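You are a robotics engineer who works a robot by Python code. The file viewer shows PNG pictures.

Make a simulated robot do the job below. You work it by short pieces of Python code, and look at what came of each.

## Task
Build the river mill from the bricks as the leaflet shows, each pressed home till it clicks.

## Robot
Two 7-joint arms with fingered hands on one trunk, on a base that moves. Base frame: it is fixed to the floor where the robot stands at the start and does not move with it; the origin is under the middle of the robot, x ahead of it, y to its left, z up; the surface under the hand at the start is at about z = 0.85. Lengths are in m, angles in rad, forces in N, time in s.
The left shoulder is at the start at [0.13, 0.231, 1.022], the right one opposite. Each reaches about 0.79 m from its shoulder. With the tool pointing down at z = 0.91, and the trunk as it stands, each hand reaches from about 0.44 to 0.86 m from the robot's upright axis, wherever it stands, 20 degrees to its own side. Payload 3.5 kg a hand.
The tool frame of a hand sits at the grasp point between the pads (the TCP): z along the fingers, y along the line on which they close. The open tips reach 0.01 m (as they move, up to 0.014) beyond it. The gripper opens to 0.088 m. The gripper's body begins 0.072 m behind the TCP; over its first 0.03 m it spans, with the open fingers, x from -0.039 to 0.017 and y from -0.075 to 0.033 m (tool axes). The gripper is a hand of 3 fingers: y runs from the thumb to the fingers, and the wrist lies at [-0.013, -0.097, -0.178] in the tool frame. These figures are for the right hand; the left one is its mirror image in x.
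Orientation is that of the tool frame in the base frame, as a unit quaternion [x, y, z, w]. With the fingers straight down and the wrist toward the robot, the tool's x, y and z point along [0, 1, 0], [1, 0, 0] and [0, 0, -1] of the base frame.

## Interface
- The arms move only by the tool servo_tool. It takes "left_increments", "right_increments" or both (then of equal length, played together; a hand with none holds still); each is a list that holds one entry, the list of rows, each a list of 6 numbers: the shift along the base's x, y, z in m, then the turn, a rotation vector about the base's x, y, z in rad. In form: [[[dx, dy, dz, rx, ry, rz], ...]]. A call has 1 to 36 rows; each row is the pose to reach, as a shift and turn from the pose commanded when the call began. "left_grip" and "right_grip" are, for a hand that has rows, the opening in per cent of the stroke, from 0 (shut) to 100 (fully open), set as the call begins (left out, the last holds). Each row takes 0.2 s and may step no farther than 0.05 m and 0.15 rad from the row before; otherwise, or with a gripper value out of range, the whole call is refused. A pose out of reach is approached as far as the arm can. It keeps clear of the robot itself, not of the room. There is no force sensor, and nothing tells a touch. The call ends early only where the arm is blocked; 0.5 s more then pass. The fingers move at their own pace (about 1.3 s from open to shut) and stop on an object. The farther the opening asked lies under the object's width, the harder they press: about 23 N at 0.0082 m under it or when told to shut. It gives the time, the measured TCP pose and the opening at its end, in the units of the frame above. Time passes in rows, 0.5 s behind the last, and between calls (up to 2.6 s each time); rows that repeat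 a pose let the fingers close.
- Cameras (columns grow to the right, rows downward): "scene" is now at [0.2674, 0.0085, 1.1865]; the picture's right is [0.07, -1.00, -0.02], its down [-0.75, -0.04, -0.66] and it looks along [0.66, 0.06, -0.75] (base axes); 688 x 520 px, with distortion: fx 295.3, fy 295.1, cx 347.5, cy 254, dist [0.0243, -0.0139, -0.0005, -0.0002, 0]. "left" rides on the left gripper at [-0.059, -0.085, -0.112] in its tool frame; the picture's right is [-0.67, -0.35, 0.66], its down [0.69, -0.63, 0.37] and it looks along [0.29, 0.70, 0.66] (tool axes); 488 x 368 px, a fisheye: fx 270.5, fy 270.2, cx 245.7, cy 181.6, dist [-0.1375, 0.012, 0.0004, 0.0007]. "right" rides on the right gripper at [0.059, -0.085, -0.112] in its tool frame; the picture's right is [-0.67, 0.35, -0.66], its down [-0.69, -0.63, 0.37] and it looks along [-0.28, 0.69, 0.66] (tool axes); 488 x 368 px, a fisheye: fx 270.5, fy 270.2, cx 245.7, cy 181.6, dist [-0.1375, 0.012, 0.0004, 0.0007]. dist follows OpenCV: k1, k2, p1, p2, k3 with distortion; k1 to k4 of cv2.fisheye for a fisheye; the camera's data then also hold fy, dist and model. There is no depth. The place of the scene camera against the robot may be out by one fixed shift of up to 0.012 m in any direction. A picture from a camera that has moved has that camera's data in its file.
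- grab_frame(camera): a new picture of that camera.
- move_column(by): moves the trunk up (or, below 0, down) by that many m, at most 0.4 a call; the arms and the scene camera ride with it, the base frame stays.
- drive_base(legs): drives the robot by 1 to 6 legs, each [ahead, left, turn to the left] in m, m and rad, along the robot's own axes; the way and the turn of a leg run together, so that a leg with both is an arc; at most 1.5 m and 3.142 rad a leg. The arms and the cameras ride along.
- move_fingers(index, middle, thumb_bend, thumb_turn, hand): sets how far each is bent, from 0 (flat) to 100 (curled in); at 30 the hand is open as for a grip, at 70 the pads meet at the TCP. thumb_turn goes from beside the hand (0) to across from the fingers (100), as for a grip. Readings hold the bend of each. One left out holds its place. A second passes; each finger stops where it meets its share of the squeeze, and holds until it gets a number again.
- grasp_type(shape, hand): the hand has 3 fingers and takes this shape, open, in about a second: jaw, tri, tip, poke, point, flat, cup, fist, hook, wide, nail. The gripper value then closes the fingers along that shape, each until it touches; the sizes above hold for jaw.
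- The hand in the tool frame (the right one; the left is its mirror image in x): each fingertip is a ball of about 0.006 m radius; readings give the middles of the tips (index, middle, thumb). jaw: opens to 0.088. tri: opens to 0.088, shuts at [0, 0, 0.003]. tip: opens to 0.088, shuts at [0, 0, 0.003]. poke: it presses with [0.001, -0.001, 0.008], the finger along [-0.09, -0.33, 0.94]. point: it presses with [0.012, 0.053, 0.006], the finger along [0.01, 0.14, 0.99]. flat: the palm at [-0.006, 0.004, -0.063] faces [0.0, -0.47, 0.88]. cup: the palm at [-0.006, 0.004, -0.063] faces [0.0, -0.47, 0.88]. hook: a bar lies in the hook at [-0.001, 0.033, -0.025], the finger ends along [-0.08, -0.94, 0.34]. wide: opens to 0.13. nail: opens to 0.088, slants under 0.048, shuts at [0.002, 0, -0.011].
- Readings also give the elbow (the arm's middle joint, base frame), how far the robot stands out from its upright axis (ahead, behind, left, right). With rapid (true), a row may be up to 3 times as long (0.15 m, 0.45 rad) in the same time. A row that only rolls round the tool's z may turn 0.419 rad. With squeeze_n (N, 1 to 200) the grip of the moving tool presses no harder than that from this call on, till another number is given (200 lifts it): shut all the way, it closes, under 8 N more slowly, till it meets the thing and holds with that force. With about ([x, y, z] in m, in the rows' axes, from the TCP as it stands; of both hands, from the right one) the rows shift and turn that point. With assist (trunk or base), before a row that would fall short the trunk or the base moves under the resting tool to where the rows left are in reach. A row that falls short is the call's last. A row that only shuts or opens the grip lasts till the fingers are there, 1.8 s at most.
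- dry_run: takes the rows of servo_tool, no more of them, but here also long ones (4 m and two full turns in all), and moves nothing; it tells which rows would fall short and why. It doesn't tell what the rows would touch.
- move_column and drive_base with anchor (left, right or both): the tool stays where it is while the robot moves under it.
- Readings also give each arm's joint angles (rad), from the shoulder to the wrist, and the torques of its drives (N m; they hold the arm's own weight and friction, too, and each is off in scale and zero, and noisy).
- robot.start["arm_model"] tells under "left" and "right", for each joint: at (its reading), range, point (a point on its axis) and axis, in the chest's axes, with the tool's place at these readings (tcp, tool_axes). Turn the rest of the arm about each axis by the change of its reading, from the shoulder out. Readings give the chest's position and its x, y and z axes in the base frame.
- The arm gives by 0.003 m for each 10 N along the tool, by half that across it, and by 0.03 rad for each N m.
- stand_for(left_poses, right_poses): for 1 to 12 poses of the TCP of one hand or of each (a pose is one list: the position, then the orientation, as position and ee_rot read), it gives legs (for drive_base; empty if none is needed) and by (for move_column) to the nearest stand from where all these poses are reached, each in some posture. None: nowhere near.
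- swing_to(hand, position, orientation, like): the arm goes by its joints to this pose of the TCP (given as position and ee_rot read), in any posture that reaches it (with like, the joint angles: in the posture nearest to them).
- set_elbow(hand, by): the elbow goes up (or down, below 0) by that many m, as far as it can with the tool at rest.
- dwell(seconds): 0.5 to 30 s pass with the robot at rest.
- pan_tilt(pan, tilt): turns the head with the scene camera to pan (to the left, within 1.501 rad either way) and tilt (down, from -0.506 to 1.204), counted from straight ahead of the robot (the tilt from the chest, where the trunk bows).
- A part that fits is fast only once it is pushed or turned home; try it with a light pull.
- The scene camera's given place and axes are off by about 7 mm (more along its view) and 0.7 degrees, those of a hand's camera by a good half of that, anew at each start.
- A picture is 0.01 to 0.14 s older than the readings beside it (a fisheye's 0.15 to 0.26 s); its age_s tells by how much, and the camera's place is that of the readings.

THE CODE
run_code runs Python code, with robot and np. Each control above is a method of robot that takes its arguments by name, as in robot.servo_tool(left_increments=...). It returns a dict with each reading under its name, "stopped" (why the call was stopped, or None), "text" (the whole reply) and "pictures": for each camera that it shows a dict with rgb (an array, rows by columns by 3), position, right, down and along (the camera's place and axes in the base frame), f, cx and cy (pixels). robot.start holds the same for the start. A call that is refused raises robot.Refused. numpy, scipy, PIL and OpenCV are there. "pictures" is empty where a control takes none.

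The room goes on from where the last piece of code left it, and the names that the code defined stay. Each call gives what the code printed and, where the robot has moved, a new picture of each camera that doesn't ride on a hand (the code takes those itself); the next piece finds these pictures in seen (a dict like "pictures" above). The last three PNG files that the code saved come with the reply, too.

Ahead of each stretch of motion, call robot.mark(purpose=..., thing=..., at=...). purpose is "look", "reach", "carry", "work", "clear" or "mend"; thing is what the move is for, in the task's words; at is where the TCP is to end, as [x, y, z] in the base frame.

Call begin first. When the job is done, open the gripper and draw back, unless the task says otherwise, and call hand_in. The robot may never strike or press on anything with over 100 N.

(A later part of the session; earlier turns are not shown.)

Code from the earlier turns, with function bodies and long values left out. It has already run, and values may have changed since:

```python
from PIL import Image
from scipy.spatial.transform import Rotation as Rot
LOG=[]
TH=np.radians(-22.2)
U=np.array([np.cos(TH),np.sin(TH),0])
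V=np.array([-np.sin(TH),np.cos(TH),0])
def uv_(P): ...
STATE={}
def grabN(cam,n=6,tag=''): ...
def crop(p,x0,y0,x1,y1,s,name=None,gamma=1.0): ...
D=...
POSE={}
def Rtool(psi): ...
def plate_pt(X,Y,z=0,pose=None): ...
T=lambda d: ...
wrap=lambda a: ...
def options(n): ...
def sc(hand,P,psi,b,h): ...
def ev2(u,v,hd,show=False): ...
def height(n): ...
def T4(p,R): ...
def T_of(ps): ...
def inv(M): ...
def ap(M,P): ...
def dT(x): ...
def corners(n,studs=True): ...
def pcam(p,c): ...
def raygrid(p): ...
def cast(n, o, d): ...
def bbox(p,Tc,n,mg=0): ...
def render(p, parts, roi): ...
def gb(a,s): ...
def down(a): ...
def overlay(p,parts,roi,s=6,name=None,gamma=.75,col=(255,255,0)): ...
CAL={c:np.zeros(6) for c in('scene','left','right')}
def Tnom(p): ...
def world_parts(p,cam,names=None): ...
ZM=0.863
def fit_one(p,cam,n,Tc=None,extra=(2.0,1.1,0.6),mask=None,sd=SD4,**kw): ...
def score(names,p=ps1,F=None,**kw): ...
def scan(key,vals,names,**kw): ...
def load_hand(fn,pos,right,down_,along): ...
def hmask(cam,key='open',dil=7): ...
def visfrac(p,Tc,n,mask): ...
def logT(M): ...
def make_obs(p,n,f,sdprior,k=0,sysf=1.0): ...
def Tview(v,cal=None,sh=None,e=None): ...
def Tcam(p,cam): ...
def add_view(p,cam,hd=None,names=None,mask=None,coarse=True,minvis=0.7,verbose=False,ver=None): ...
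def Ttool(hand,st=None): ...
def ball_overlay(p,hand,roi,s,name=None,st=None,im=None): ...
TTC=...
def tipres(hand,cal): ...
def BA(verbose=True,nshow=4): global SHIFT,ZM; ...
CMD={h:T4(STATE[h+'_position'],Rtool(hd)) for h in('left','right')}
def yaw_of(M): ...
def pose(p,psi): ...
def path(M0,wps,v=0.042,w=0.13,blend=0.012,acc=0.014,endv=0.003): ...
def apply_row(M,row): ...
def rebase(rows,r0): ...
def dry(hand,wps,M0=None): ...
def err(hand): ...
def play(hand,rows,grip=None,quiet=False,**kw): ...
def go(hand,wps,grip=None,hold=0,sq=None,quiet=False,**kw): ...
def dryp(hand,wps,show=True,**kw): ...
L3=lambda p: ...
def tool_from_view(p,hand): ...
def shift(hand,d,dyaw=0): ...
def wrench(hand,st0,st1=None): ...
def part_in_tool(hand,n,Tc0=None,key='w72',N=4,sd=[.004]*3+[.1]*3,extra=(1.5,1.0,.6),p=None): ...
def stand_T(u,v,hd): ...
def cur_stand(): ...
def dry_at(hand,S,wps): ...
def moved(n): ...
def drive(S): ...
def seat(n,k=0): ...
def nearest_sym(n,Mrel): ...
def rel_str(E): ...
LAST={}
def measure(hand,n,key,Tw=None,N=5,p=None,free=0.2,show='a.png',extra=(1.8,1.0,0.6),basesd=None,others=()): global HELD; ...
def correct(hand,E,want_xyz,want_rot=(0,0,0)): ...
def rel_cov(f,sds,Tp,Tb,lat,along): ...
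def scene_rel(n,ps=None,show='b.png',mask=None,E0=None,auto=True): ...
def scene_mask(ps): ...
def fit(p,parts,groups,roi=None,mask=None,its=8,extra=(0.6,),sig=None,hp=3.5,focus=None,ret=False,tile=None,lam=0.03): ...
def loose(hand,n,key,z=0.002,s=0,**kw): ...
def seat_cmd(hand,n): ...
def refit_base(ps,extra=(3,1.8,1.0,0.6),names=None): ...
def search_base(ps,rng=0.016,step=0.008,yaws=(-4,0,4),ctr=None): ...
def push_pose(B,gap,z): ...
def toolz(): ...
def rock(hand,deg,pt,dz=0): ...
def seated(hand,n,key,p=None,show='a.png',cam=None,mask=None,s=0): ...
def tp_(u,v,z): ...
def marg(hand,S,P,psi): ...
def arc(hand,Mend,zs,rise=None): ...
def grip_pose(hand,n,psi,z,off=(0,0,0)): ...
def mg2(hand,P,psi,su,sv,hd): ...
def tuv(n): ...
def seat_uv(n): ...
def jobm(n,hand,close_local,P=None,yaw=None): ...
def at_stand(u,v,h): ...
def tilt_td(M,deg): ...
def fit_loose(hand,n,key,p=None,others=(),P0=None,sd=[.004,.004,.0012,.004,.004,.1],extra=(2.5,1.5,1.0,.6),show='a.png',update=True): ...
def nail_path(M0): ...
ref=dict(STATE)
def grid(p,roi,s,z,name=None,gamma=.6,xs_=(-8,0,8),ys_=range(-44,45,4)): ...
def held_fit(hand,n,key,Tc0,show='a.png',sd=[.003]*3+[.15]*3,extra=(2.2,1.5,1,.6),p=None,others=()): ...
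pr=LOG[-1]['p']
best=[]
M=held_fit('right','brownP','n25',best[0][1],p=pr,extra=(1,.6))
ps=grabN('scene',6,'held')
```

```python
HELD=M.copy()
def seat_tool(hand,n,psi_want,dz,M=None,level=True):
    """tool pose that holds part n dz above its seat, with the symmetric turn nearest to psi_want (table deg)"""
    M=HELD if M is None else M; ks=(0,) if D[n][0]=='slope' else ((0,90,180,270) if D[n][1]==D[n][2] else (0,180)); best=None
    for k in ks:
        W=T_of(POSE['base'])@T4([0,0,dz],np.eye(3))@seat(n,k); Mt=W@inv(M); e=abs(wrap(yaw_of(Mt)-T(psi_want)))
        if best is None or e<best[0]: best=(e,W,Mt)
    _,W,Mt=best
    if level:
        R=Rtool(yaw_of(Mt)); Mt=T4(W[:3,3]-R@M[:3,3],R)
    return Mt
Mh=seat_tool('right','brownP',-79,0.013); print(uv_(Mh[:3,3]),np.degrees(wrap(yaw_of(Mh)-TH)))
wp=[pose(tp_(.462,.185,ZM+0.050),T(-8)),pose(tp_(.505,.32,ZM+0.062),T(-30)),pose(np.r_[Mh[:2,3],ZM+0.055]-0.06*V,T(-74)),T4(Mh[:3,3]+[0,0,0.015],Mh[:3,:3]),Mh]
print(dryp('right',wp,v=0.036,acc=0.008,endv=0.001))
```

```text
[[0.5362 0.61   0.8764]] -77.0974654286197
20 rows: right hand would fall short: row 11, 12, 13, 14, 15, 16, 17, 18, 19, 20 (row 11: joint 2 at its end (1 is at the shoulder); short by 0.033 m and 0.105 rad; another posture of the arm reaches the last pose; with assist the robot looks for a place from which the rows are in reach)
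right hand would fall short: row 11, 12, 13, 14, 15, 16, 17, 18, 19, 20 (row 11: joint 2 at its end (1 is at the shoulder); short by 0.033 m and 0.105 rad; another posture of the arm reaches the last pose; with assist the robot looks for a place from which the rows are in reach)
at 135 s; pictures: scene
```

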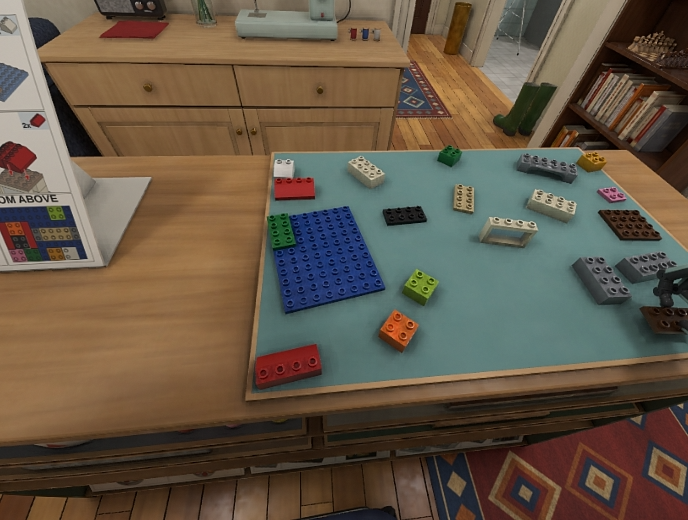

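```python
print(STATE['right_joint angles'],STATE['right_elbow'])
endw=[pose(np.r_[Mh[:2,3],ZM+0.055]-0.06*V+0.01*U,T(-74)),T4(Mh[:3,3]+[0,0,0.015],Mh[:3,:3]),Mh]
for name,w in {'a':[pose(tp_(.48,.175,ZM+0.050),T(-8)),pose(tp_(.57,.30,ZM+0.07),T(-30))],
 'b':[pose(tp_(.48,.17,ZM+0.050),T(-20)),pose(tp_(.55,.22,ZM+0.07),T(-60)),pose(tp_(.56,.36,ZM+0.07),T(-75))],
 'c':[pose(tp_(.48,.175,ZM+0.050),T(-8)),pose(tp_(.57,.25,ZM+0.07),T(-10)),pose(tp_(.60,.40,ZM+0.07),T(-40))],
 'd':[pose(tp_(.48,.175,ZM+0.050),T(-15)),pose(tp_(.54,.25,ZM+0.07),T(-45)),pose(tp_(.55,.40,ZM+0.07),T(-70))]}.items():
    print(name,dryp('right',w+endw,v=0.036,acc=0.008,endv=0.001,show=False)[:200])
```

```text
[1.815, 2.546, -1.595, 2.496, -1.937, 0.962, -2.801] [0.0927, 0.0688, 1.1021]
a every row is in reach
b every row is in reach
c every row is in reach
d every row is in reach
at 135 s; pictures: scene
```

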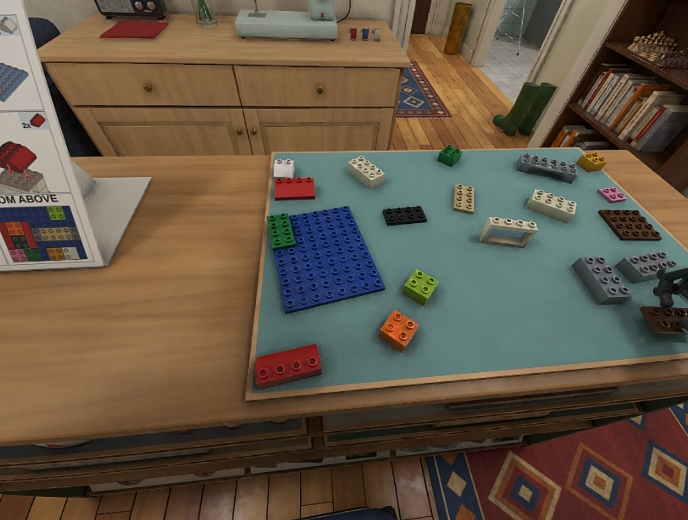

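```python
w=[pose(tp_(.475,.178,ZM+0.050),T(-15)),pose(tp_(.54,.25,ZM+0.068),T(-45)),pose(tp_(.55,.40,ZM+0.068),T(-70))]
go('right',w+endw,v=0.036,acc=0.008,endv=0.001)
E=measure('right','brownP','n25'); Ef=scene_rel('brownP')
```

```text
t141.1 right cmd [0.7269 0.3622 0.8764] psi -77.1 err [-1.81  1.04  0.29  0.12  0.1   0.12] gap 0.0226 elbow z 1.1329
brownP vs seat dXYZ [ 0.7  -1.16 12.46] rot [-7.65 -0.88 -1.4 ] expl 0.94 sd mm [[0.02, 0.04, 0.06], [0.08, 0.31, 0.29]] | base shift [ 0.7 -0.7 -0.7  0.1 -0.  -0.1]
   in tool [-0.25 -8.37  0.39] tilt [0.4 7.5]
   scene dXYZ [ 0.44 -1.02 12.43] rot [-7.2  -0.63 -1.69] expl 0.89 chi 0.4 => fused [ 0.63 -1.18 12.55] +- [0.17 0.22 0.29]
at 141 s; pictures: scene, a.png, b.png
```

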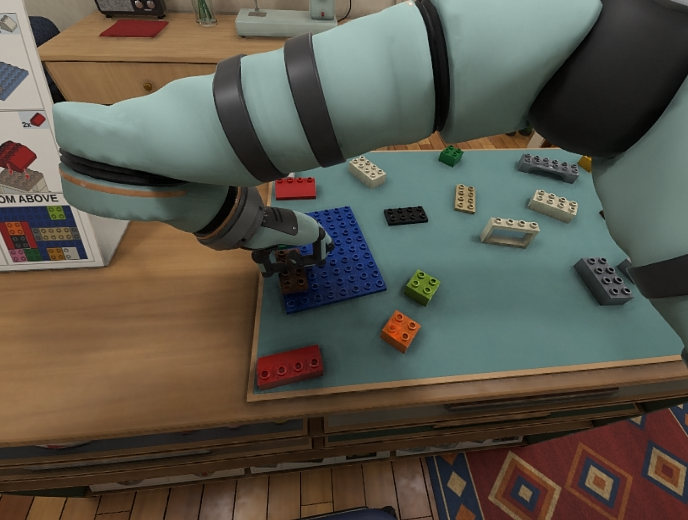

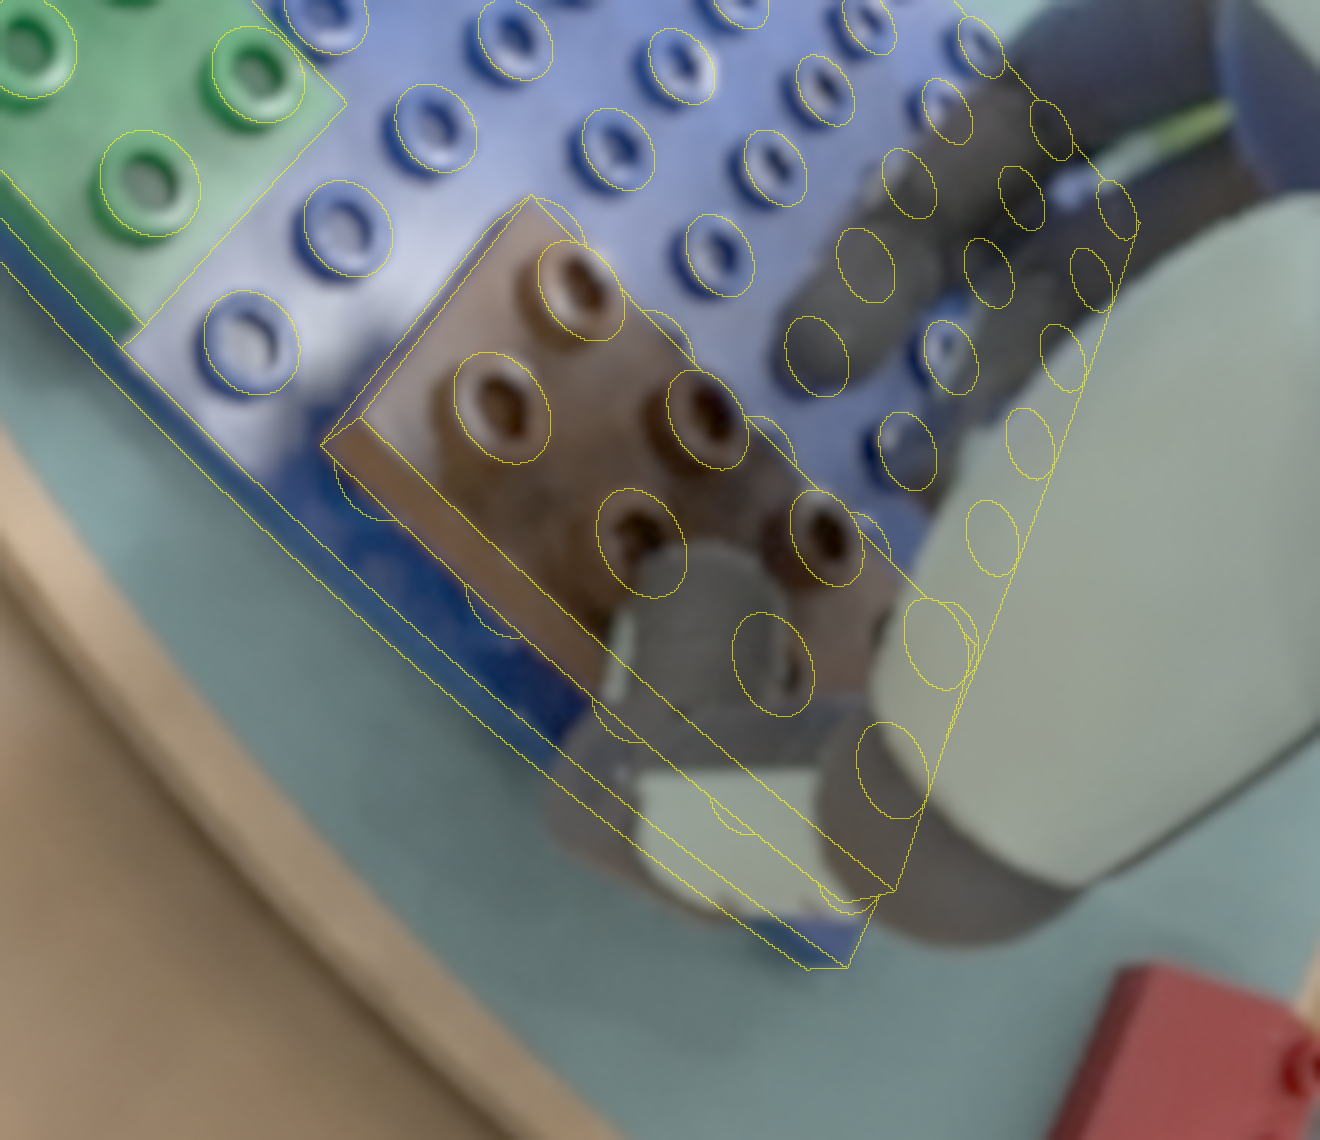

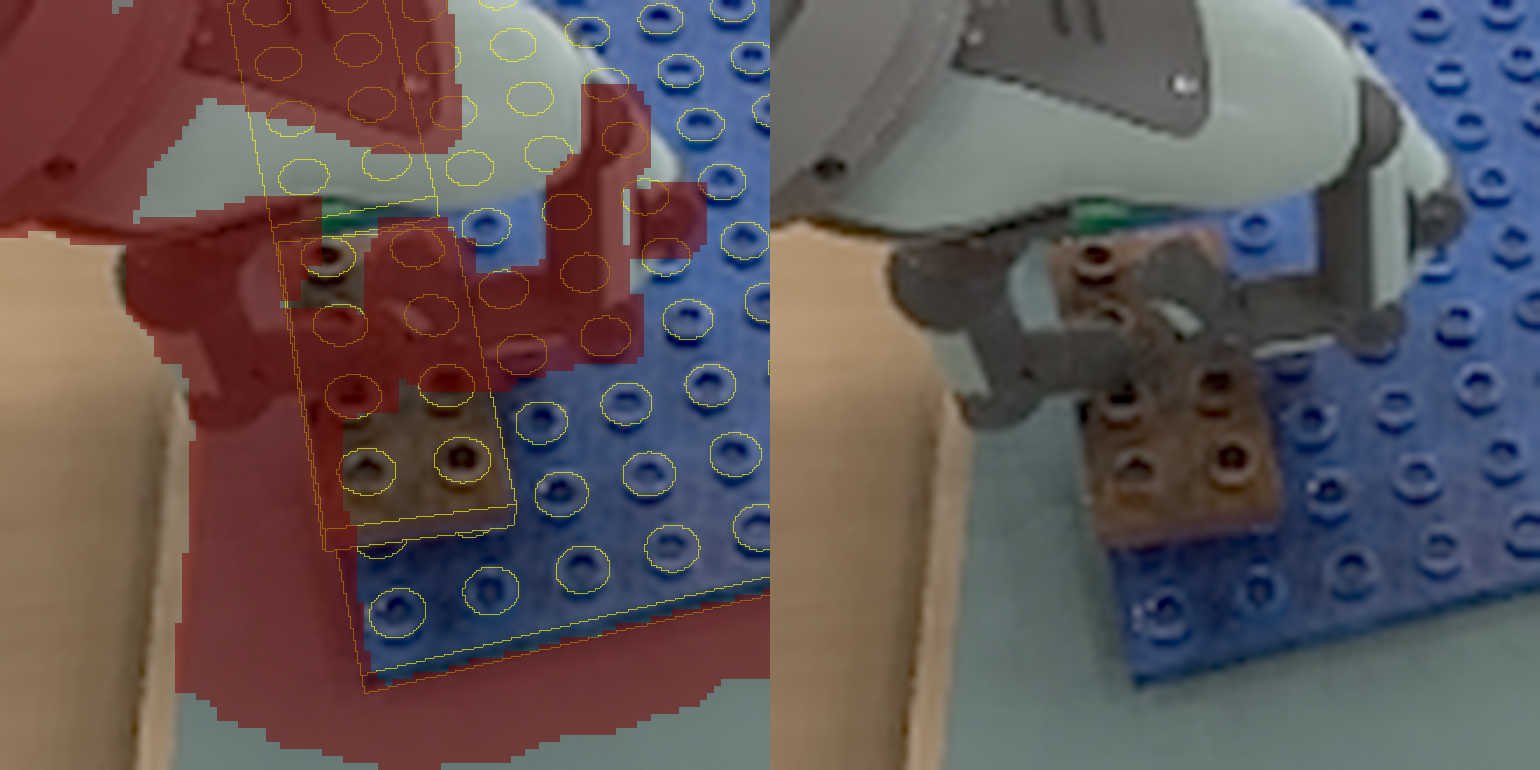

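```python
Mn=correct('right',Ef,[0,0,0.0056],(0,0,0))
go('right',[Mn],v=0.005,w=0.06,endv=0.001)
E=measure('right','brownP','n25'); Ef=scene_rel('brownP')
```

```text
t142.0 right cmd [0.7275 0.361  0.8706] psi -75.7 err [-0.71 -0.17 -0.17  0.23 -0.25  0.33] gap 0.0226 elbow z 1.1365
brownP vs seat dXYZ [0.47 0.74 3.45] rot [ 0.7   1.2  -0.12] expl 0.94 sd mm [[0.02, 0.04, 0.05], [0.1, 0.31, 0.3]] | base shift [-0.4 -0.8  0.4  0.2  0.1 -0. ]
   in tool [-1.16 -7.98  1.69] tilt [-0.5  6.5]
   scene dXYZ [0.35 0.03 4.74] rot [ 1.44  1.47 -0.59] expl 0.90 chi 1.2 => fused [0.11 0.06 4.23] +- [0.17 0.24 0.27]
at 146 s; pictures: scene, a.png, b.png
```

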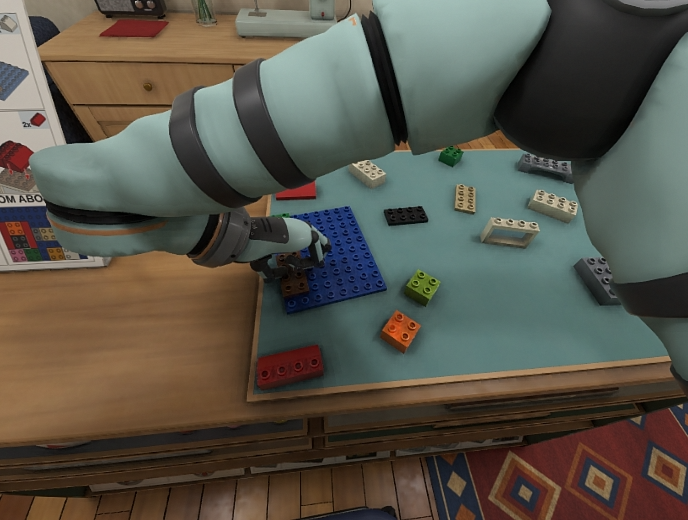

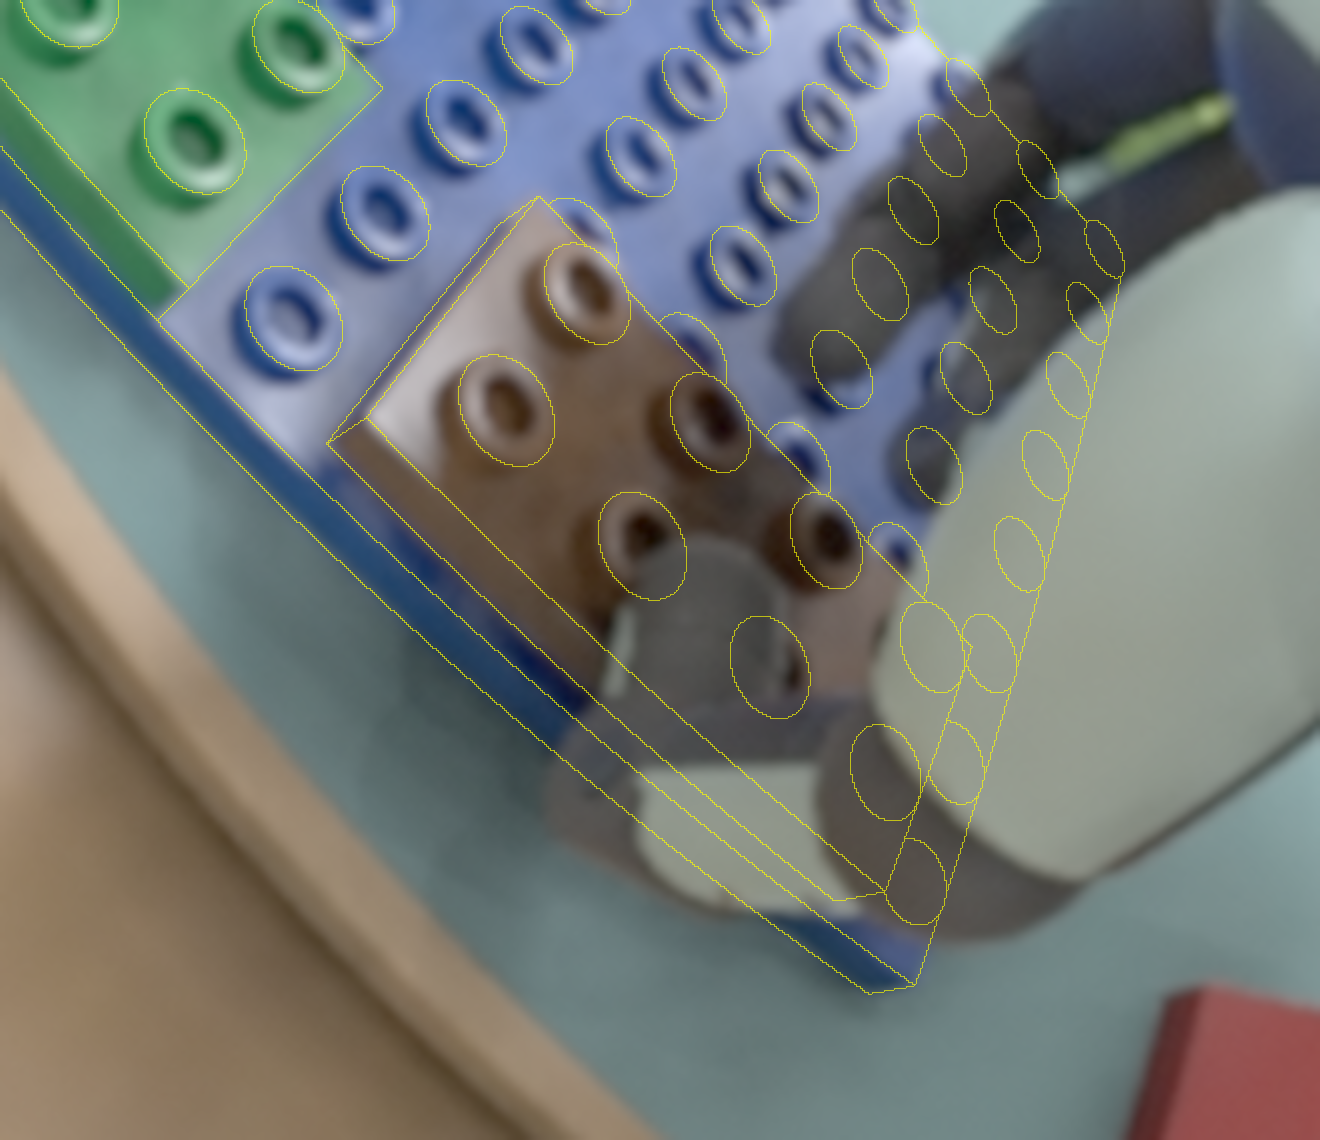

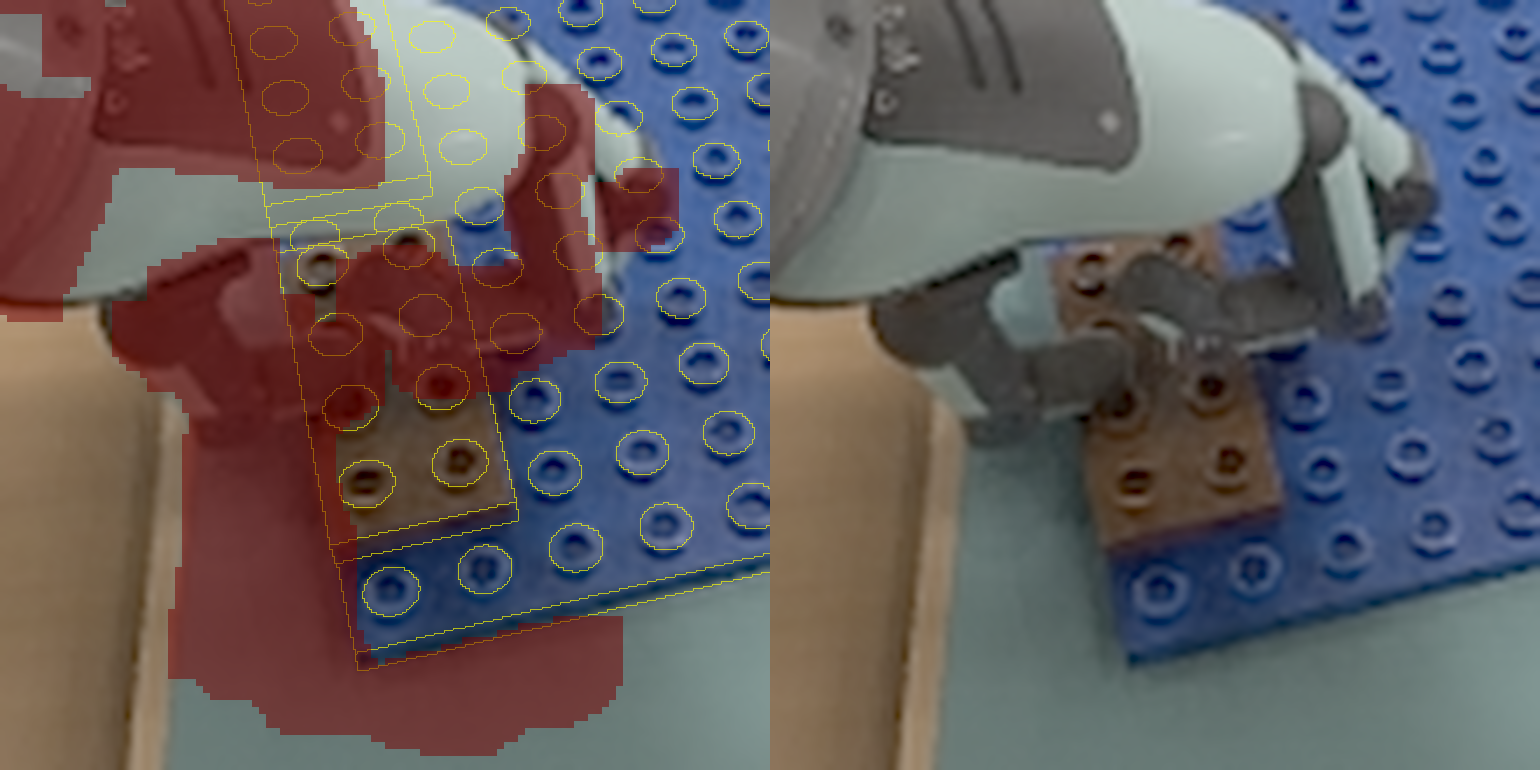

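```python
E=measure('right','brownP','n25'); Ef=scene_rel('brownP',show=None); ref=dict(STATE)
```

```text
brownP vs seat dXYZ [0.49 0.62 3.82] rot [ 1.71  1.8  -0.75] expl 0.94 sd mm [[0.02, 0.04, 0.05], [0.09, 0.33, 0.33]] | base shift [-0.4 -0.7  0.5  0.2  0.1 -0. ]
   in tool [-1.11 -8.02  1.17] tilt [-1.   5.4]
   scene dXYZ [0.49 0.09 4.92] rot [ 1.72  1.61 -0.68] expl 0.90 chi 0.7 => fused [0.22 0.11 4.41] +- [0.17 0.24 0.27]
at 153 s; pictures: a.png
```

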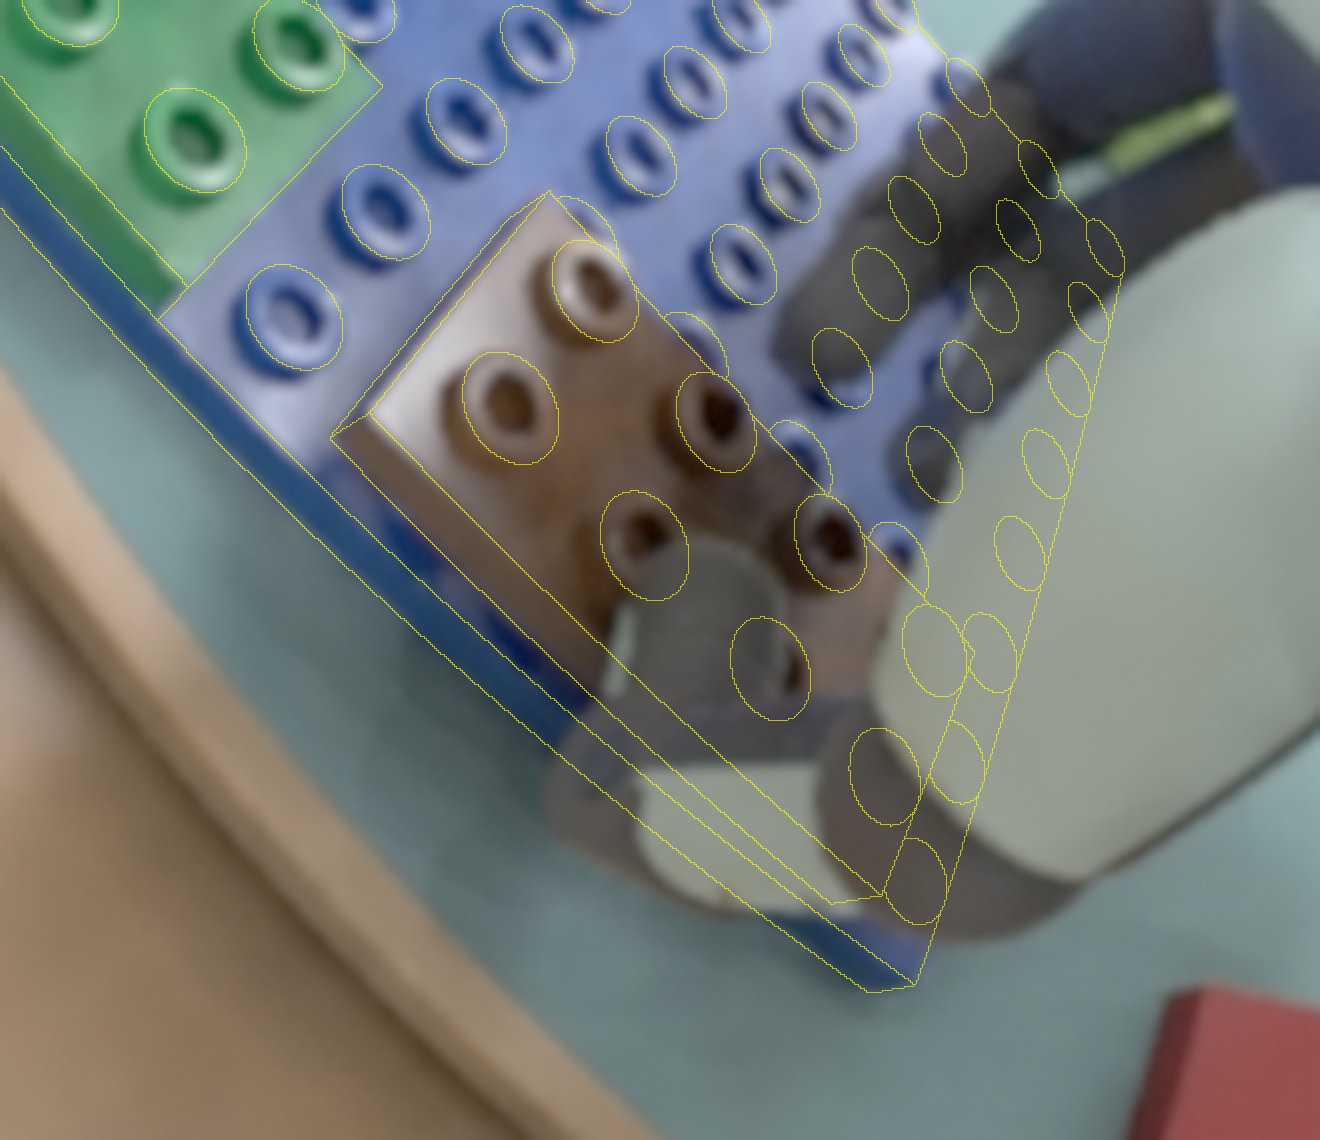

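```python
robot.mark(purpose='work',thing='brown 2x4 plate (press home)',at=L3(CMD['right'][:3,3]-[0,0,.006]))
Mn=correct('right',Ef,[0,0,-0.0015],(1.0,1.0,0))
go('right',[Mn],v=0.002,w=0.03,endv=0.0008)
print('F',wrench('right',ref).round(1),STATE['right_fingertips'])
E=measure('right','brownP','n25',N=2)
```

```text
t153.8 right cmd [0.7279 0.361  0.8645] psi -74.9 err [ 0.13 -0.9   2.25  0.12  0.01  0.21] gap 0.0226 elbow z 1.1318
F [0.3 1.2 2.7] [[0.0023, 0.017, -0.0104], [-0.0069, -0.0028, -0.0406], [0.0009, -0.0171, -0.0115]]
brownP vs seat dXYZ [0.62 1.39 1.75] rot [1.69 0.89 0.11] expl 0.93 sd mm [[0.02, 0.04, 0.05], [0.1, 0.31, 0.29]] | base shift [-0.9 -1.2  0.7  0.2 -0.  -0. ]
   in tool [-0.99 -6.43 -0.21] tilt [-1.   4.8]
at 154 s; pictures: scene, a.png
```

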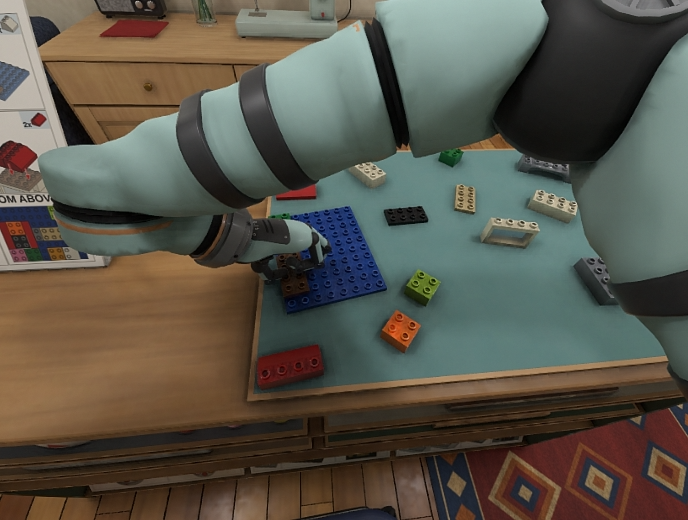

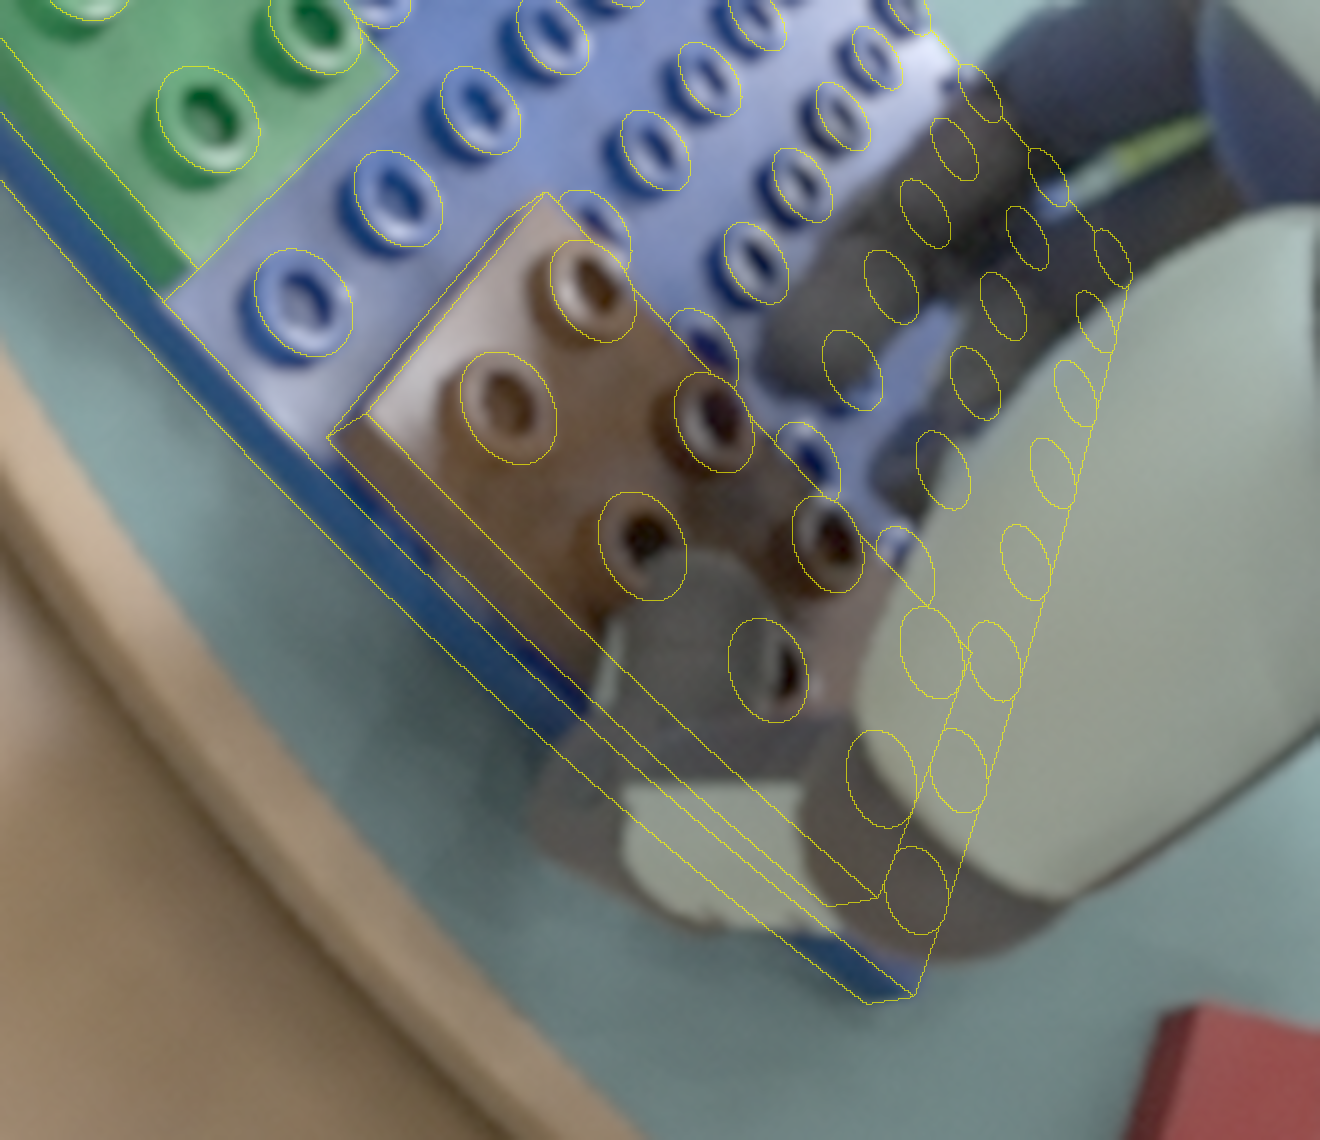

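```python
Ef=scene_rel('brownP',ps=grabN('scene',3))
```

```text
scene dXYZ [-0.41  0.02  2.73] rot [ 1.15  0.66 -0.01] expl 0.90 chi 3.4 => fused [-0.02  0.13  3.08] +- [0.17 0.24 0.27]
at 154 s; pictures: b.png
```

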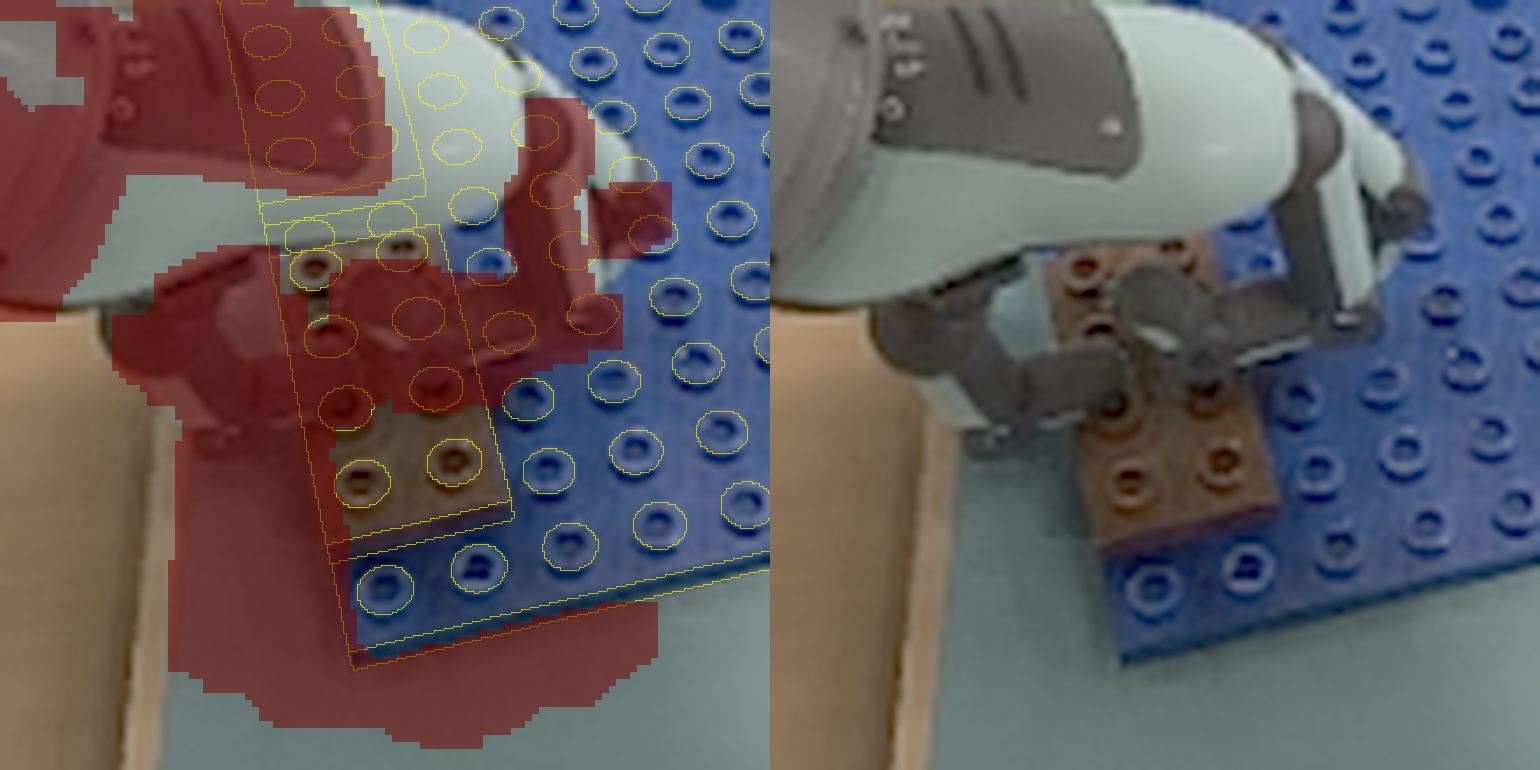

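```python
go('right',[shift('right',[0,0,-0.0035])],v=0.002,endv=0.001); print('F',wrench('right',ref).round(1),STATE['right_fingertips'])
E=measure('right','brownP','n25',N=2,show=None)
y=CMD['right'][:3,:3]@np.array([0,1.,0]); y[2]=0
play('right',[[0,0,.003,0,0,0],[0,0,.007,0,0,0],[0,0,.011,0,0,0],[0,0,.015,0,0,0]],grip=42,squeeze_n=200)
E=loose('right','brownP','n42',N=3,z=0.002)
```

```text
t154.7 right cmd [0.7279 0.361  0.861 ] psi -74.9 err [-0.67  0.5   3.65  0.12  0.01  0.21] gap 0.0226 elbow z 1.1337
F [0.2 2.6 8.2] [[0.0023, 0.017, -0.0104], [-0.0069, -0.0028, -0.0406], [0.0, -0.0155, -0.013]]
brownP vs seat dXYZ [ 0.23 -0.01  3.15] rot [3.39 0.68 0.15] expl 0.94 sd mm [[0.02, 0.05, 0.05], [0.09, 0.27, 0.26]] | base shift [ 0.6 -0.8 -1.   0.2 -0.   0. ]
   in tool [-0.79 -7.17 -3.87] tilt [-0.7  3. ]
t155.9 right cmd [0.7279 0.361  0.876 ] psi -74.9 err [-0.97  1.9  -0.65  0.01  0.03  0.32] gap 0.0368 elbow z 1.1393
brownP vs seat dXYZ [ 0.36 -0.25  3.69] rot [ 9.7   0.8  -0.01] expl 0.94 sd mm [[0.02, 0.05, 0.05], [0.08, 0.22, 0.24]] | base shift [-0.2 -1.3  2.3 -1.2 -0.2  0. ]
at 156 s; pictures: scene, a.png
```

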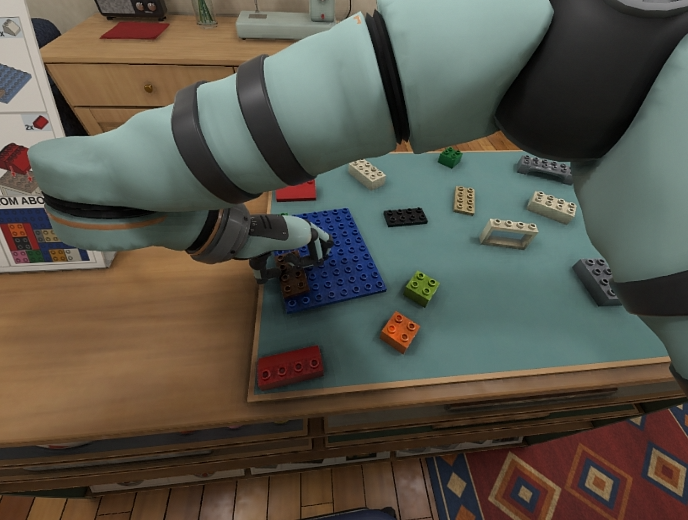

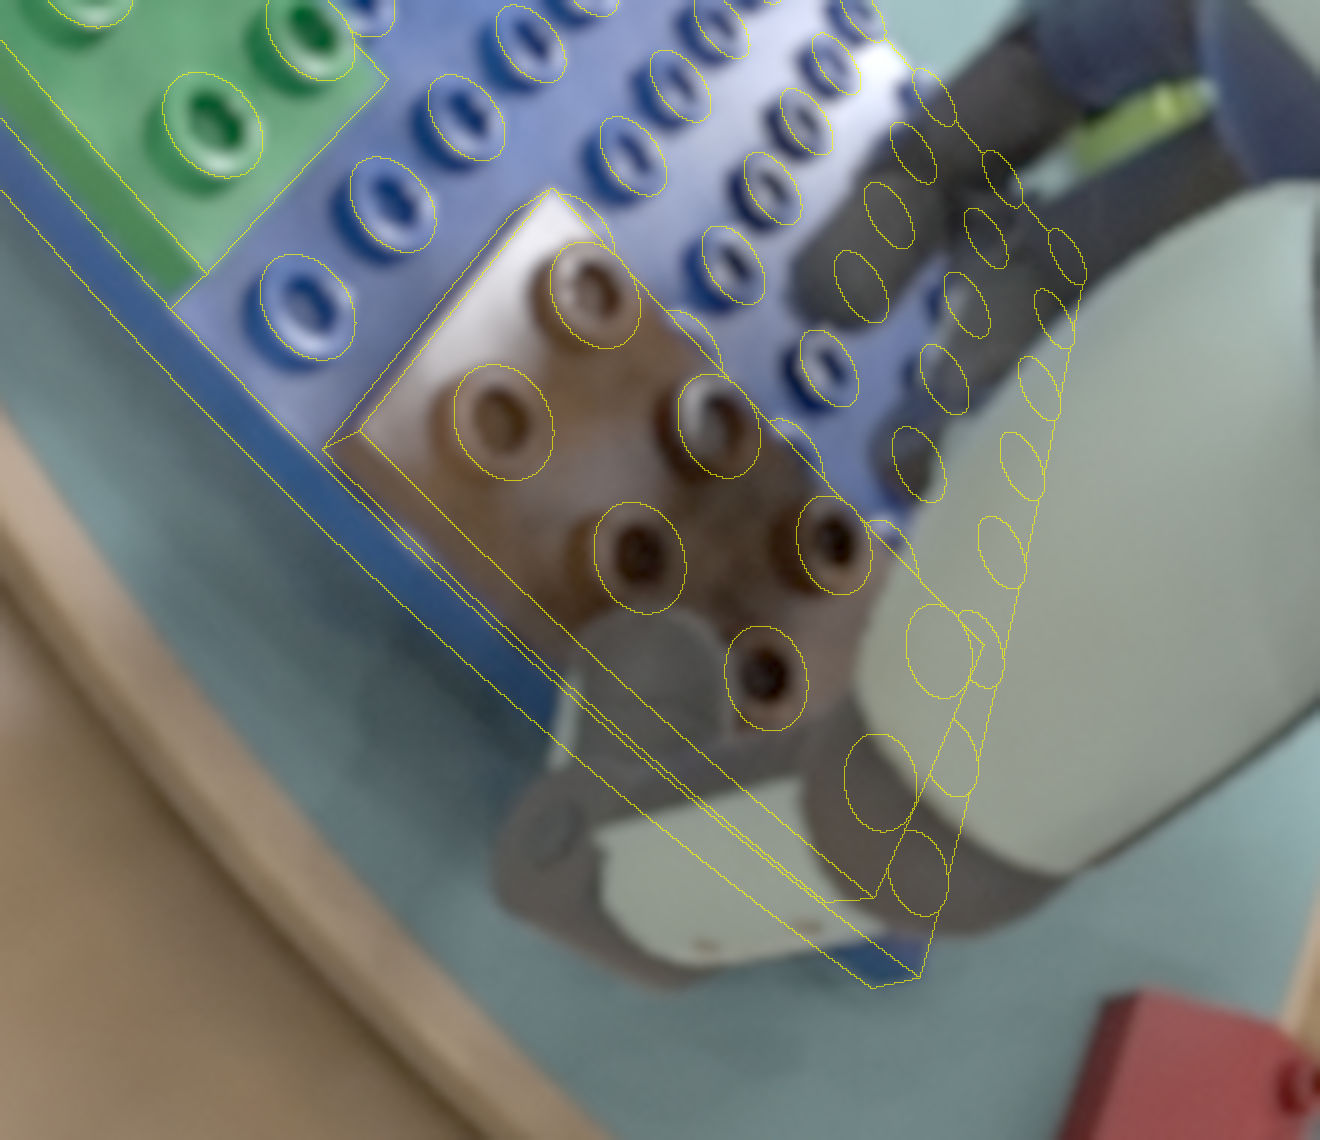

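```python
E=loose('right','brownP','n42',z=0.003,p=LAST['p'],basesd=[.004,.004,.005,.06,.03,.03])
print('base world',Rot.from_matrix((inv(T_of(POSE['base']))@LAST['Tb_world'])[:3,:3]).as_rotvec()*57.3,(inv(T_of(POSE['base']))@LAST['Tb_world'])[:3,3]*1e3)
print('tips in part',(ap(inv(LAST['Tp_tool']),np.array(STATE['right_fingertips']))*1e3).round(1), 'part in tool',LAST['Tp_tool'][:3,3]*1e3)
ps=seen['scene']; crop(ps,235,195,395,325,8,'b.png',.6)
```

```text
brownP vs seat dXYZ [ 0.37 -0.13  3.51] rot [ 9.84  0.89 -0.02] expl 0.94 sd mm [[0.02, 0.05, 0.05], [0.08, 0.22, 0.24]] | base shift [-0.2 -1.3  2.3 -1.2 -0.2 -0. ]
base world [-3.2873  0.1269  0.8829] [ 1.1506 -2.9128  3.6502]
tips in part [[ -5.4  31.1  10.5]
 [  3.6   5.2  40.5]
 [ -2.2 -17.1  10.9]] part in tool [-2.4301 -8.0266 -0.2198]
at 156 s; pictures: a.png, b.png
```

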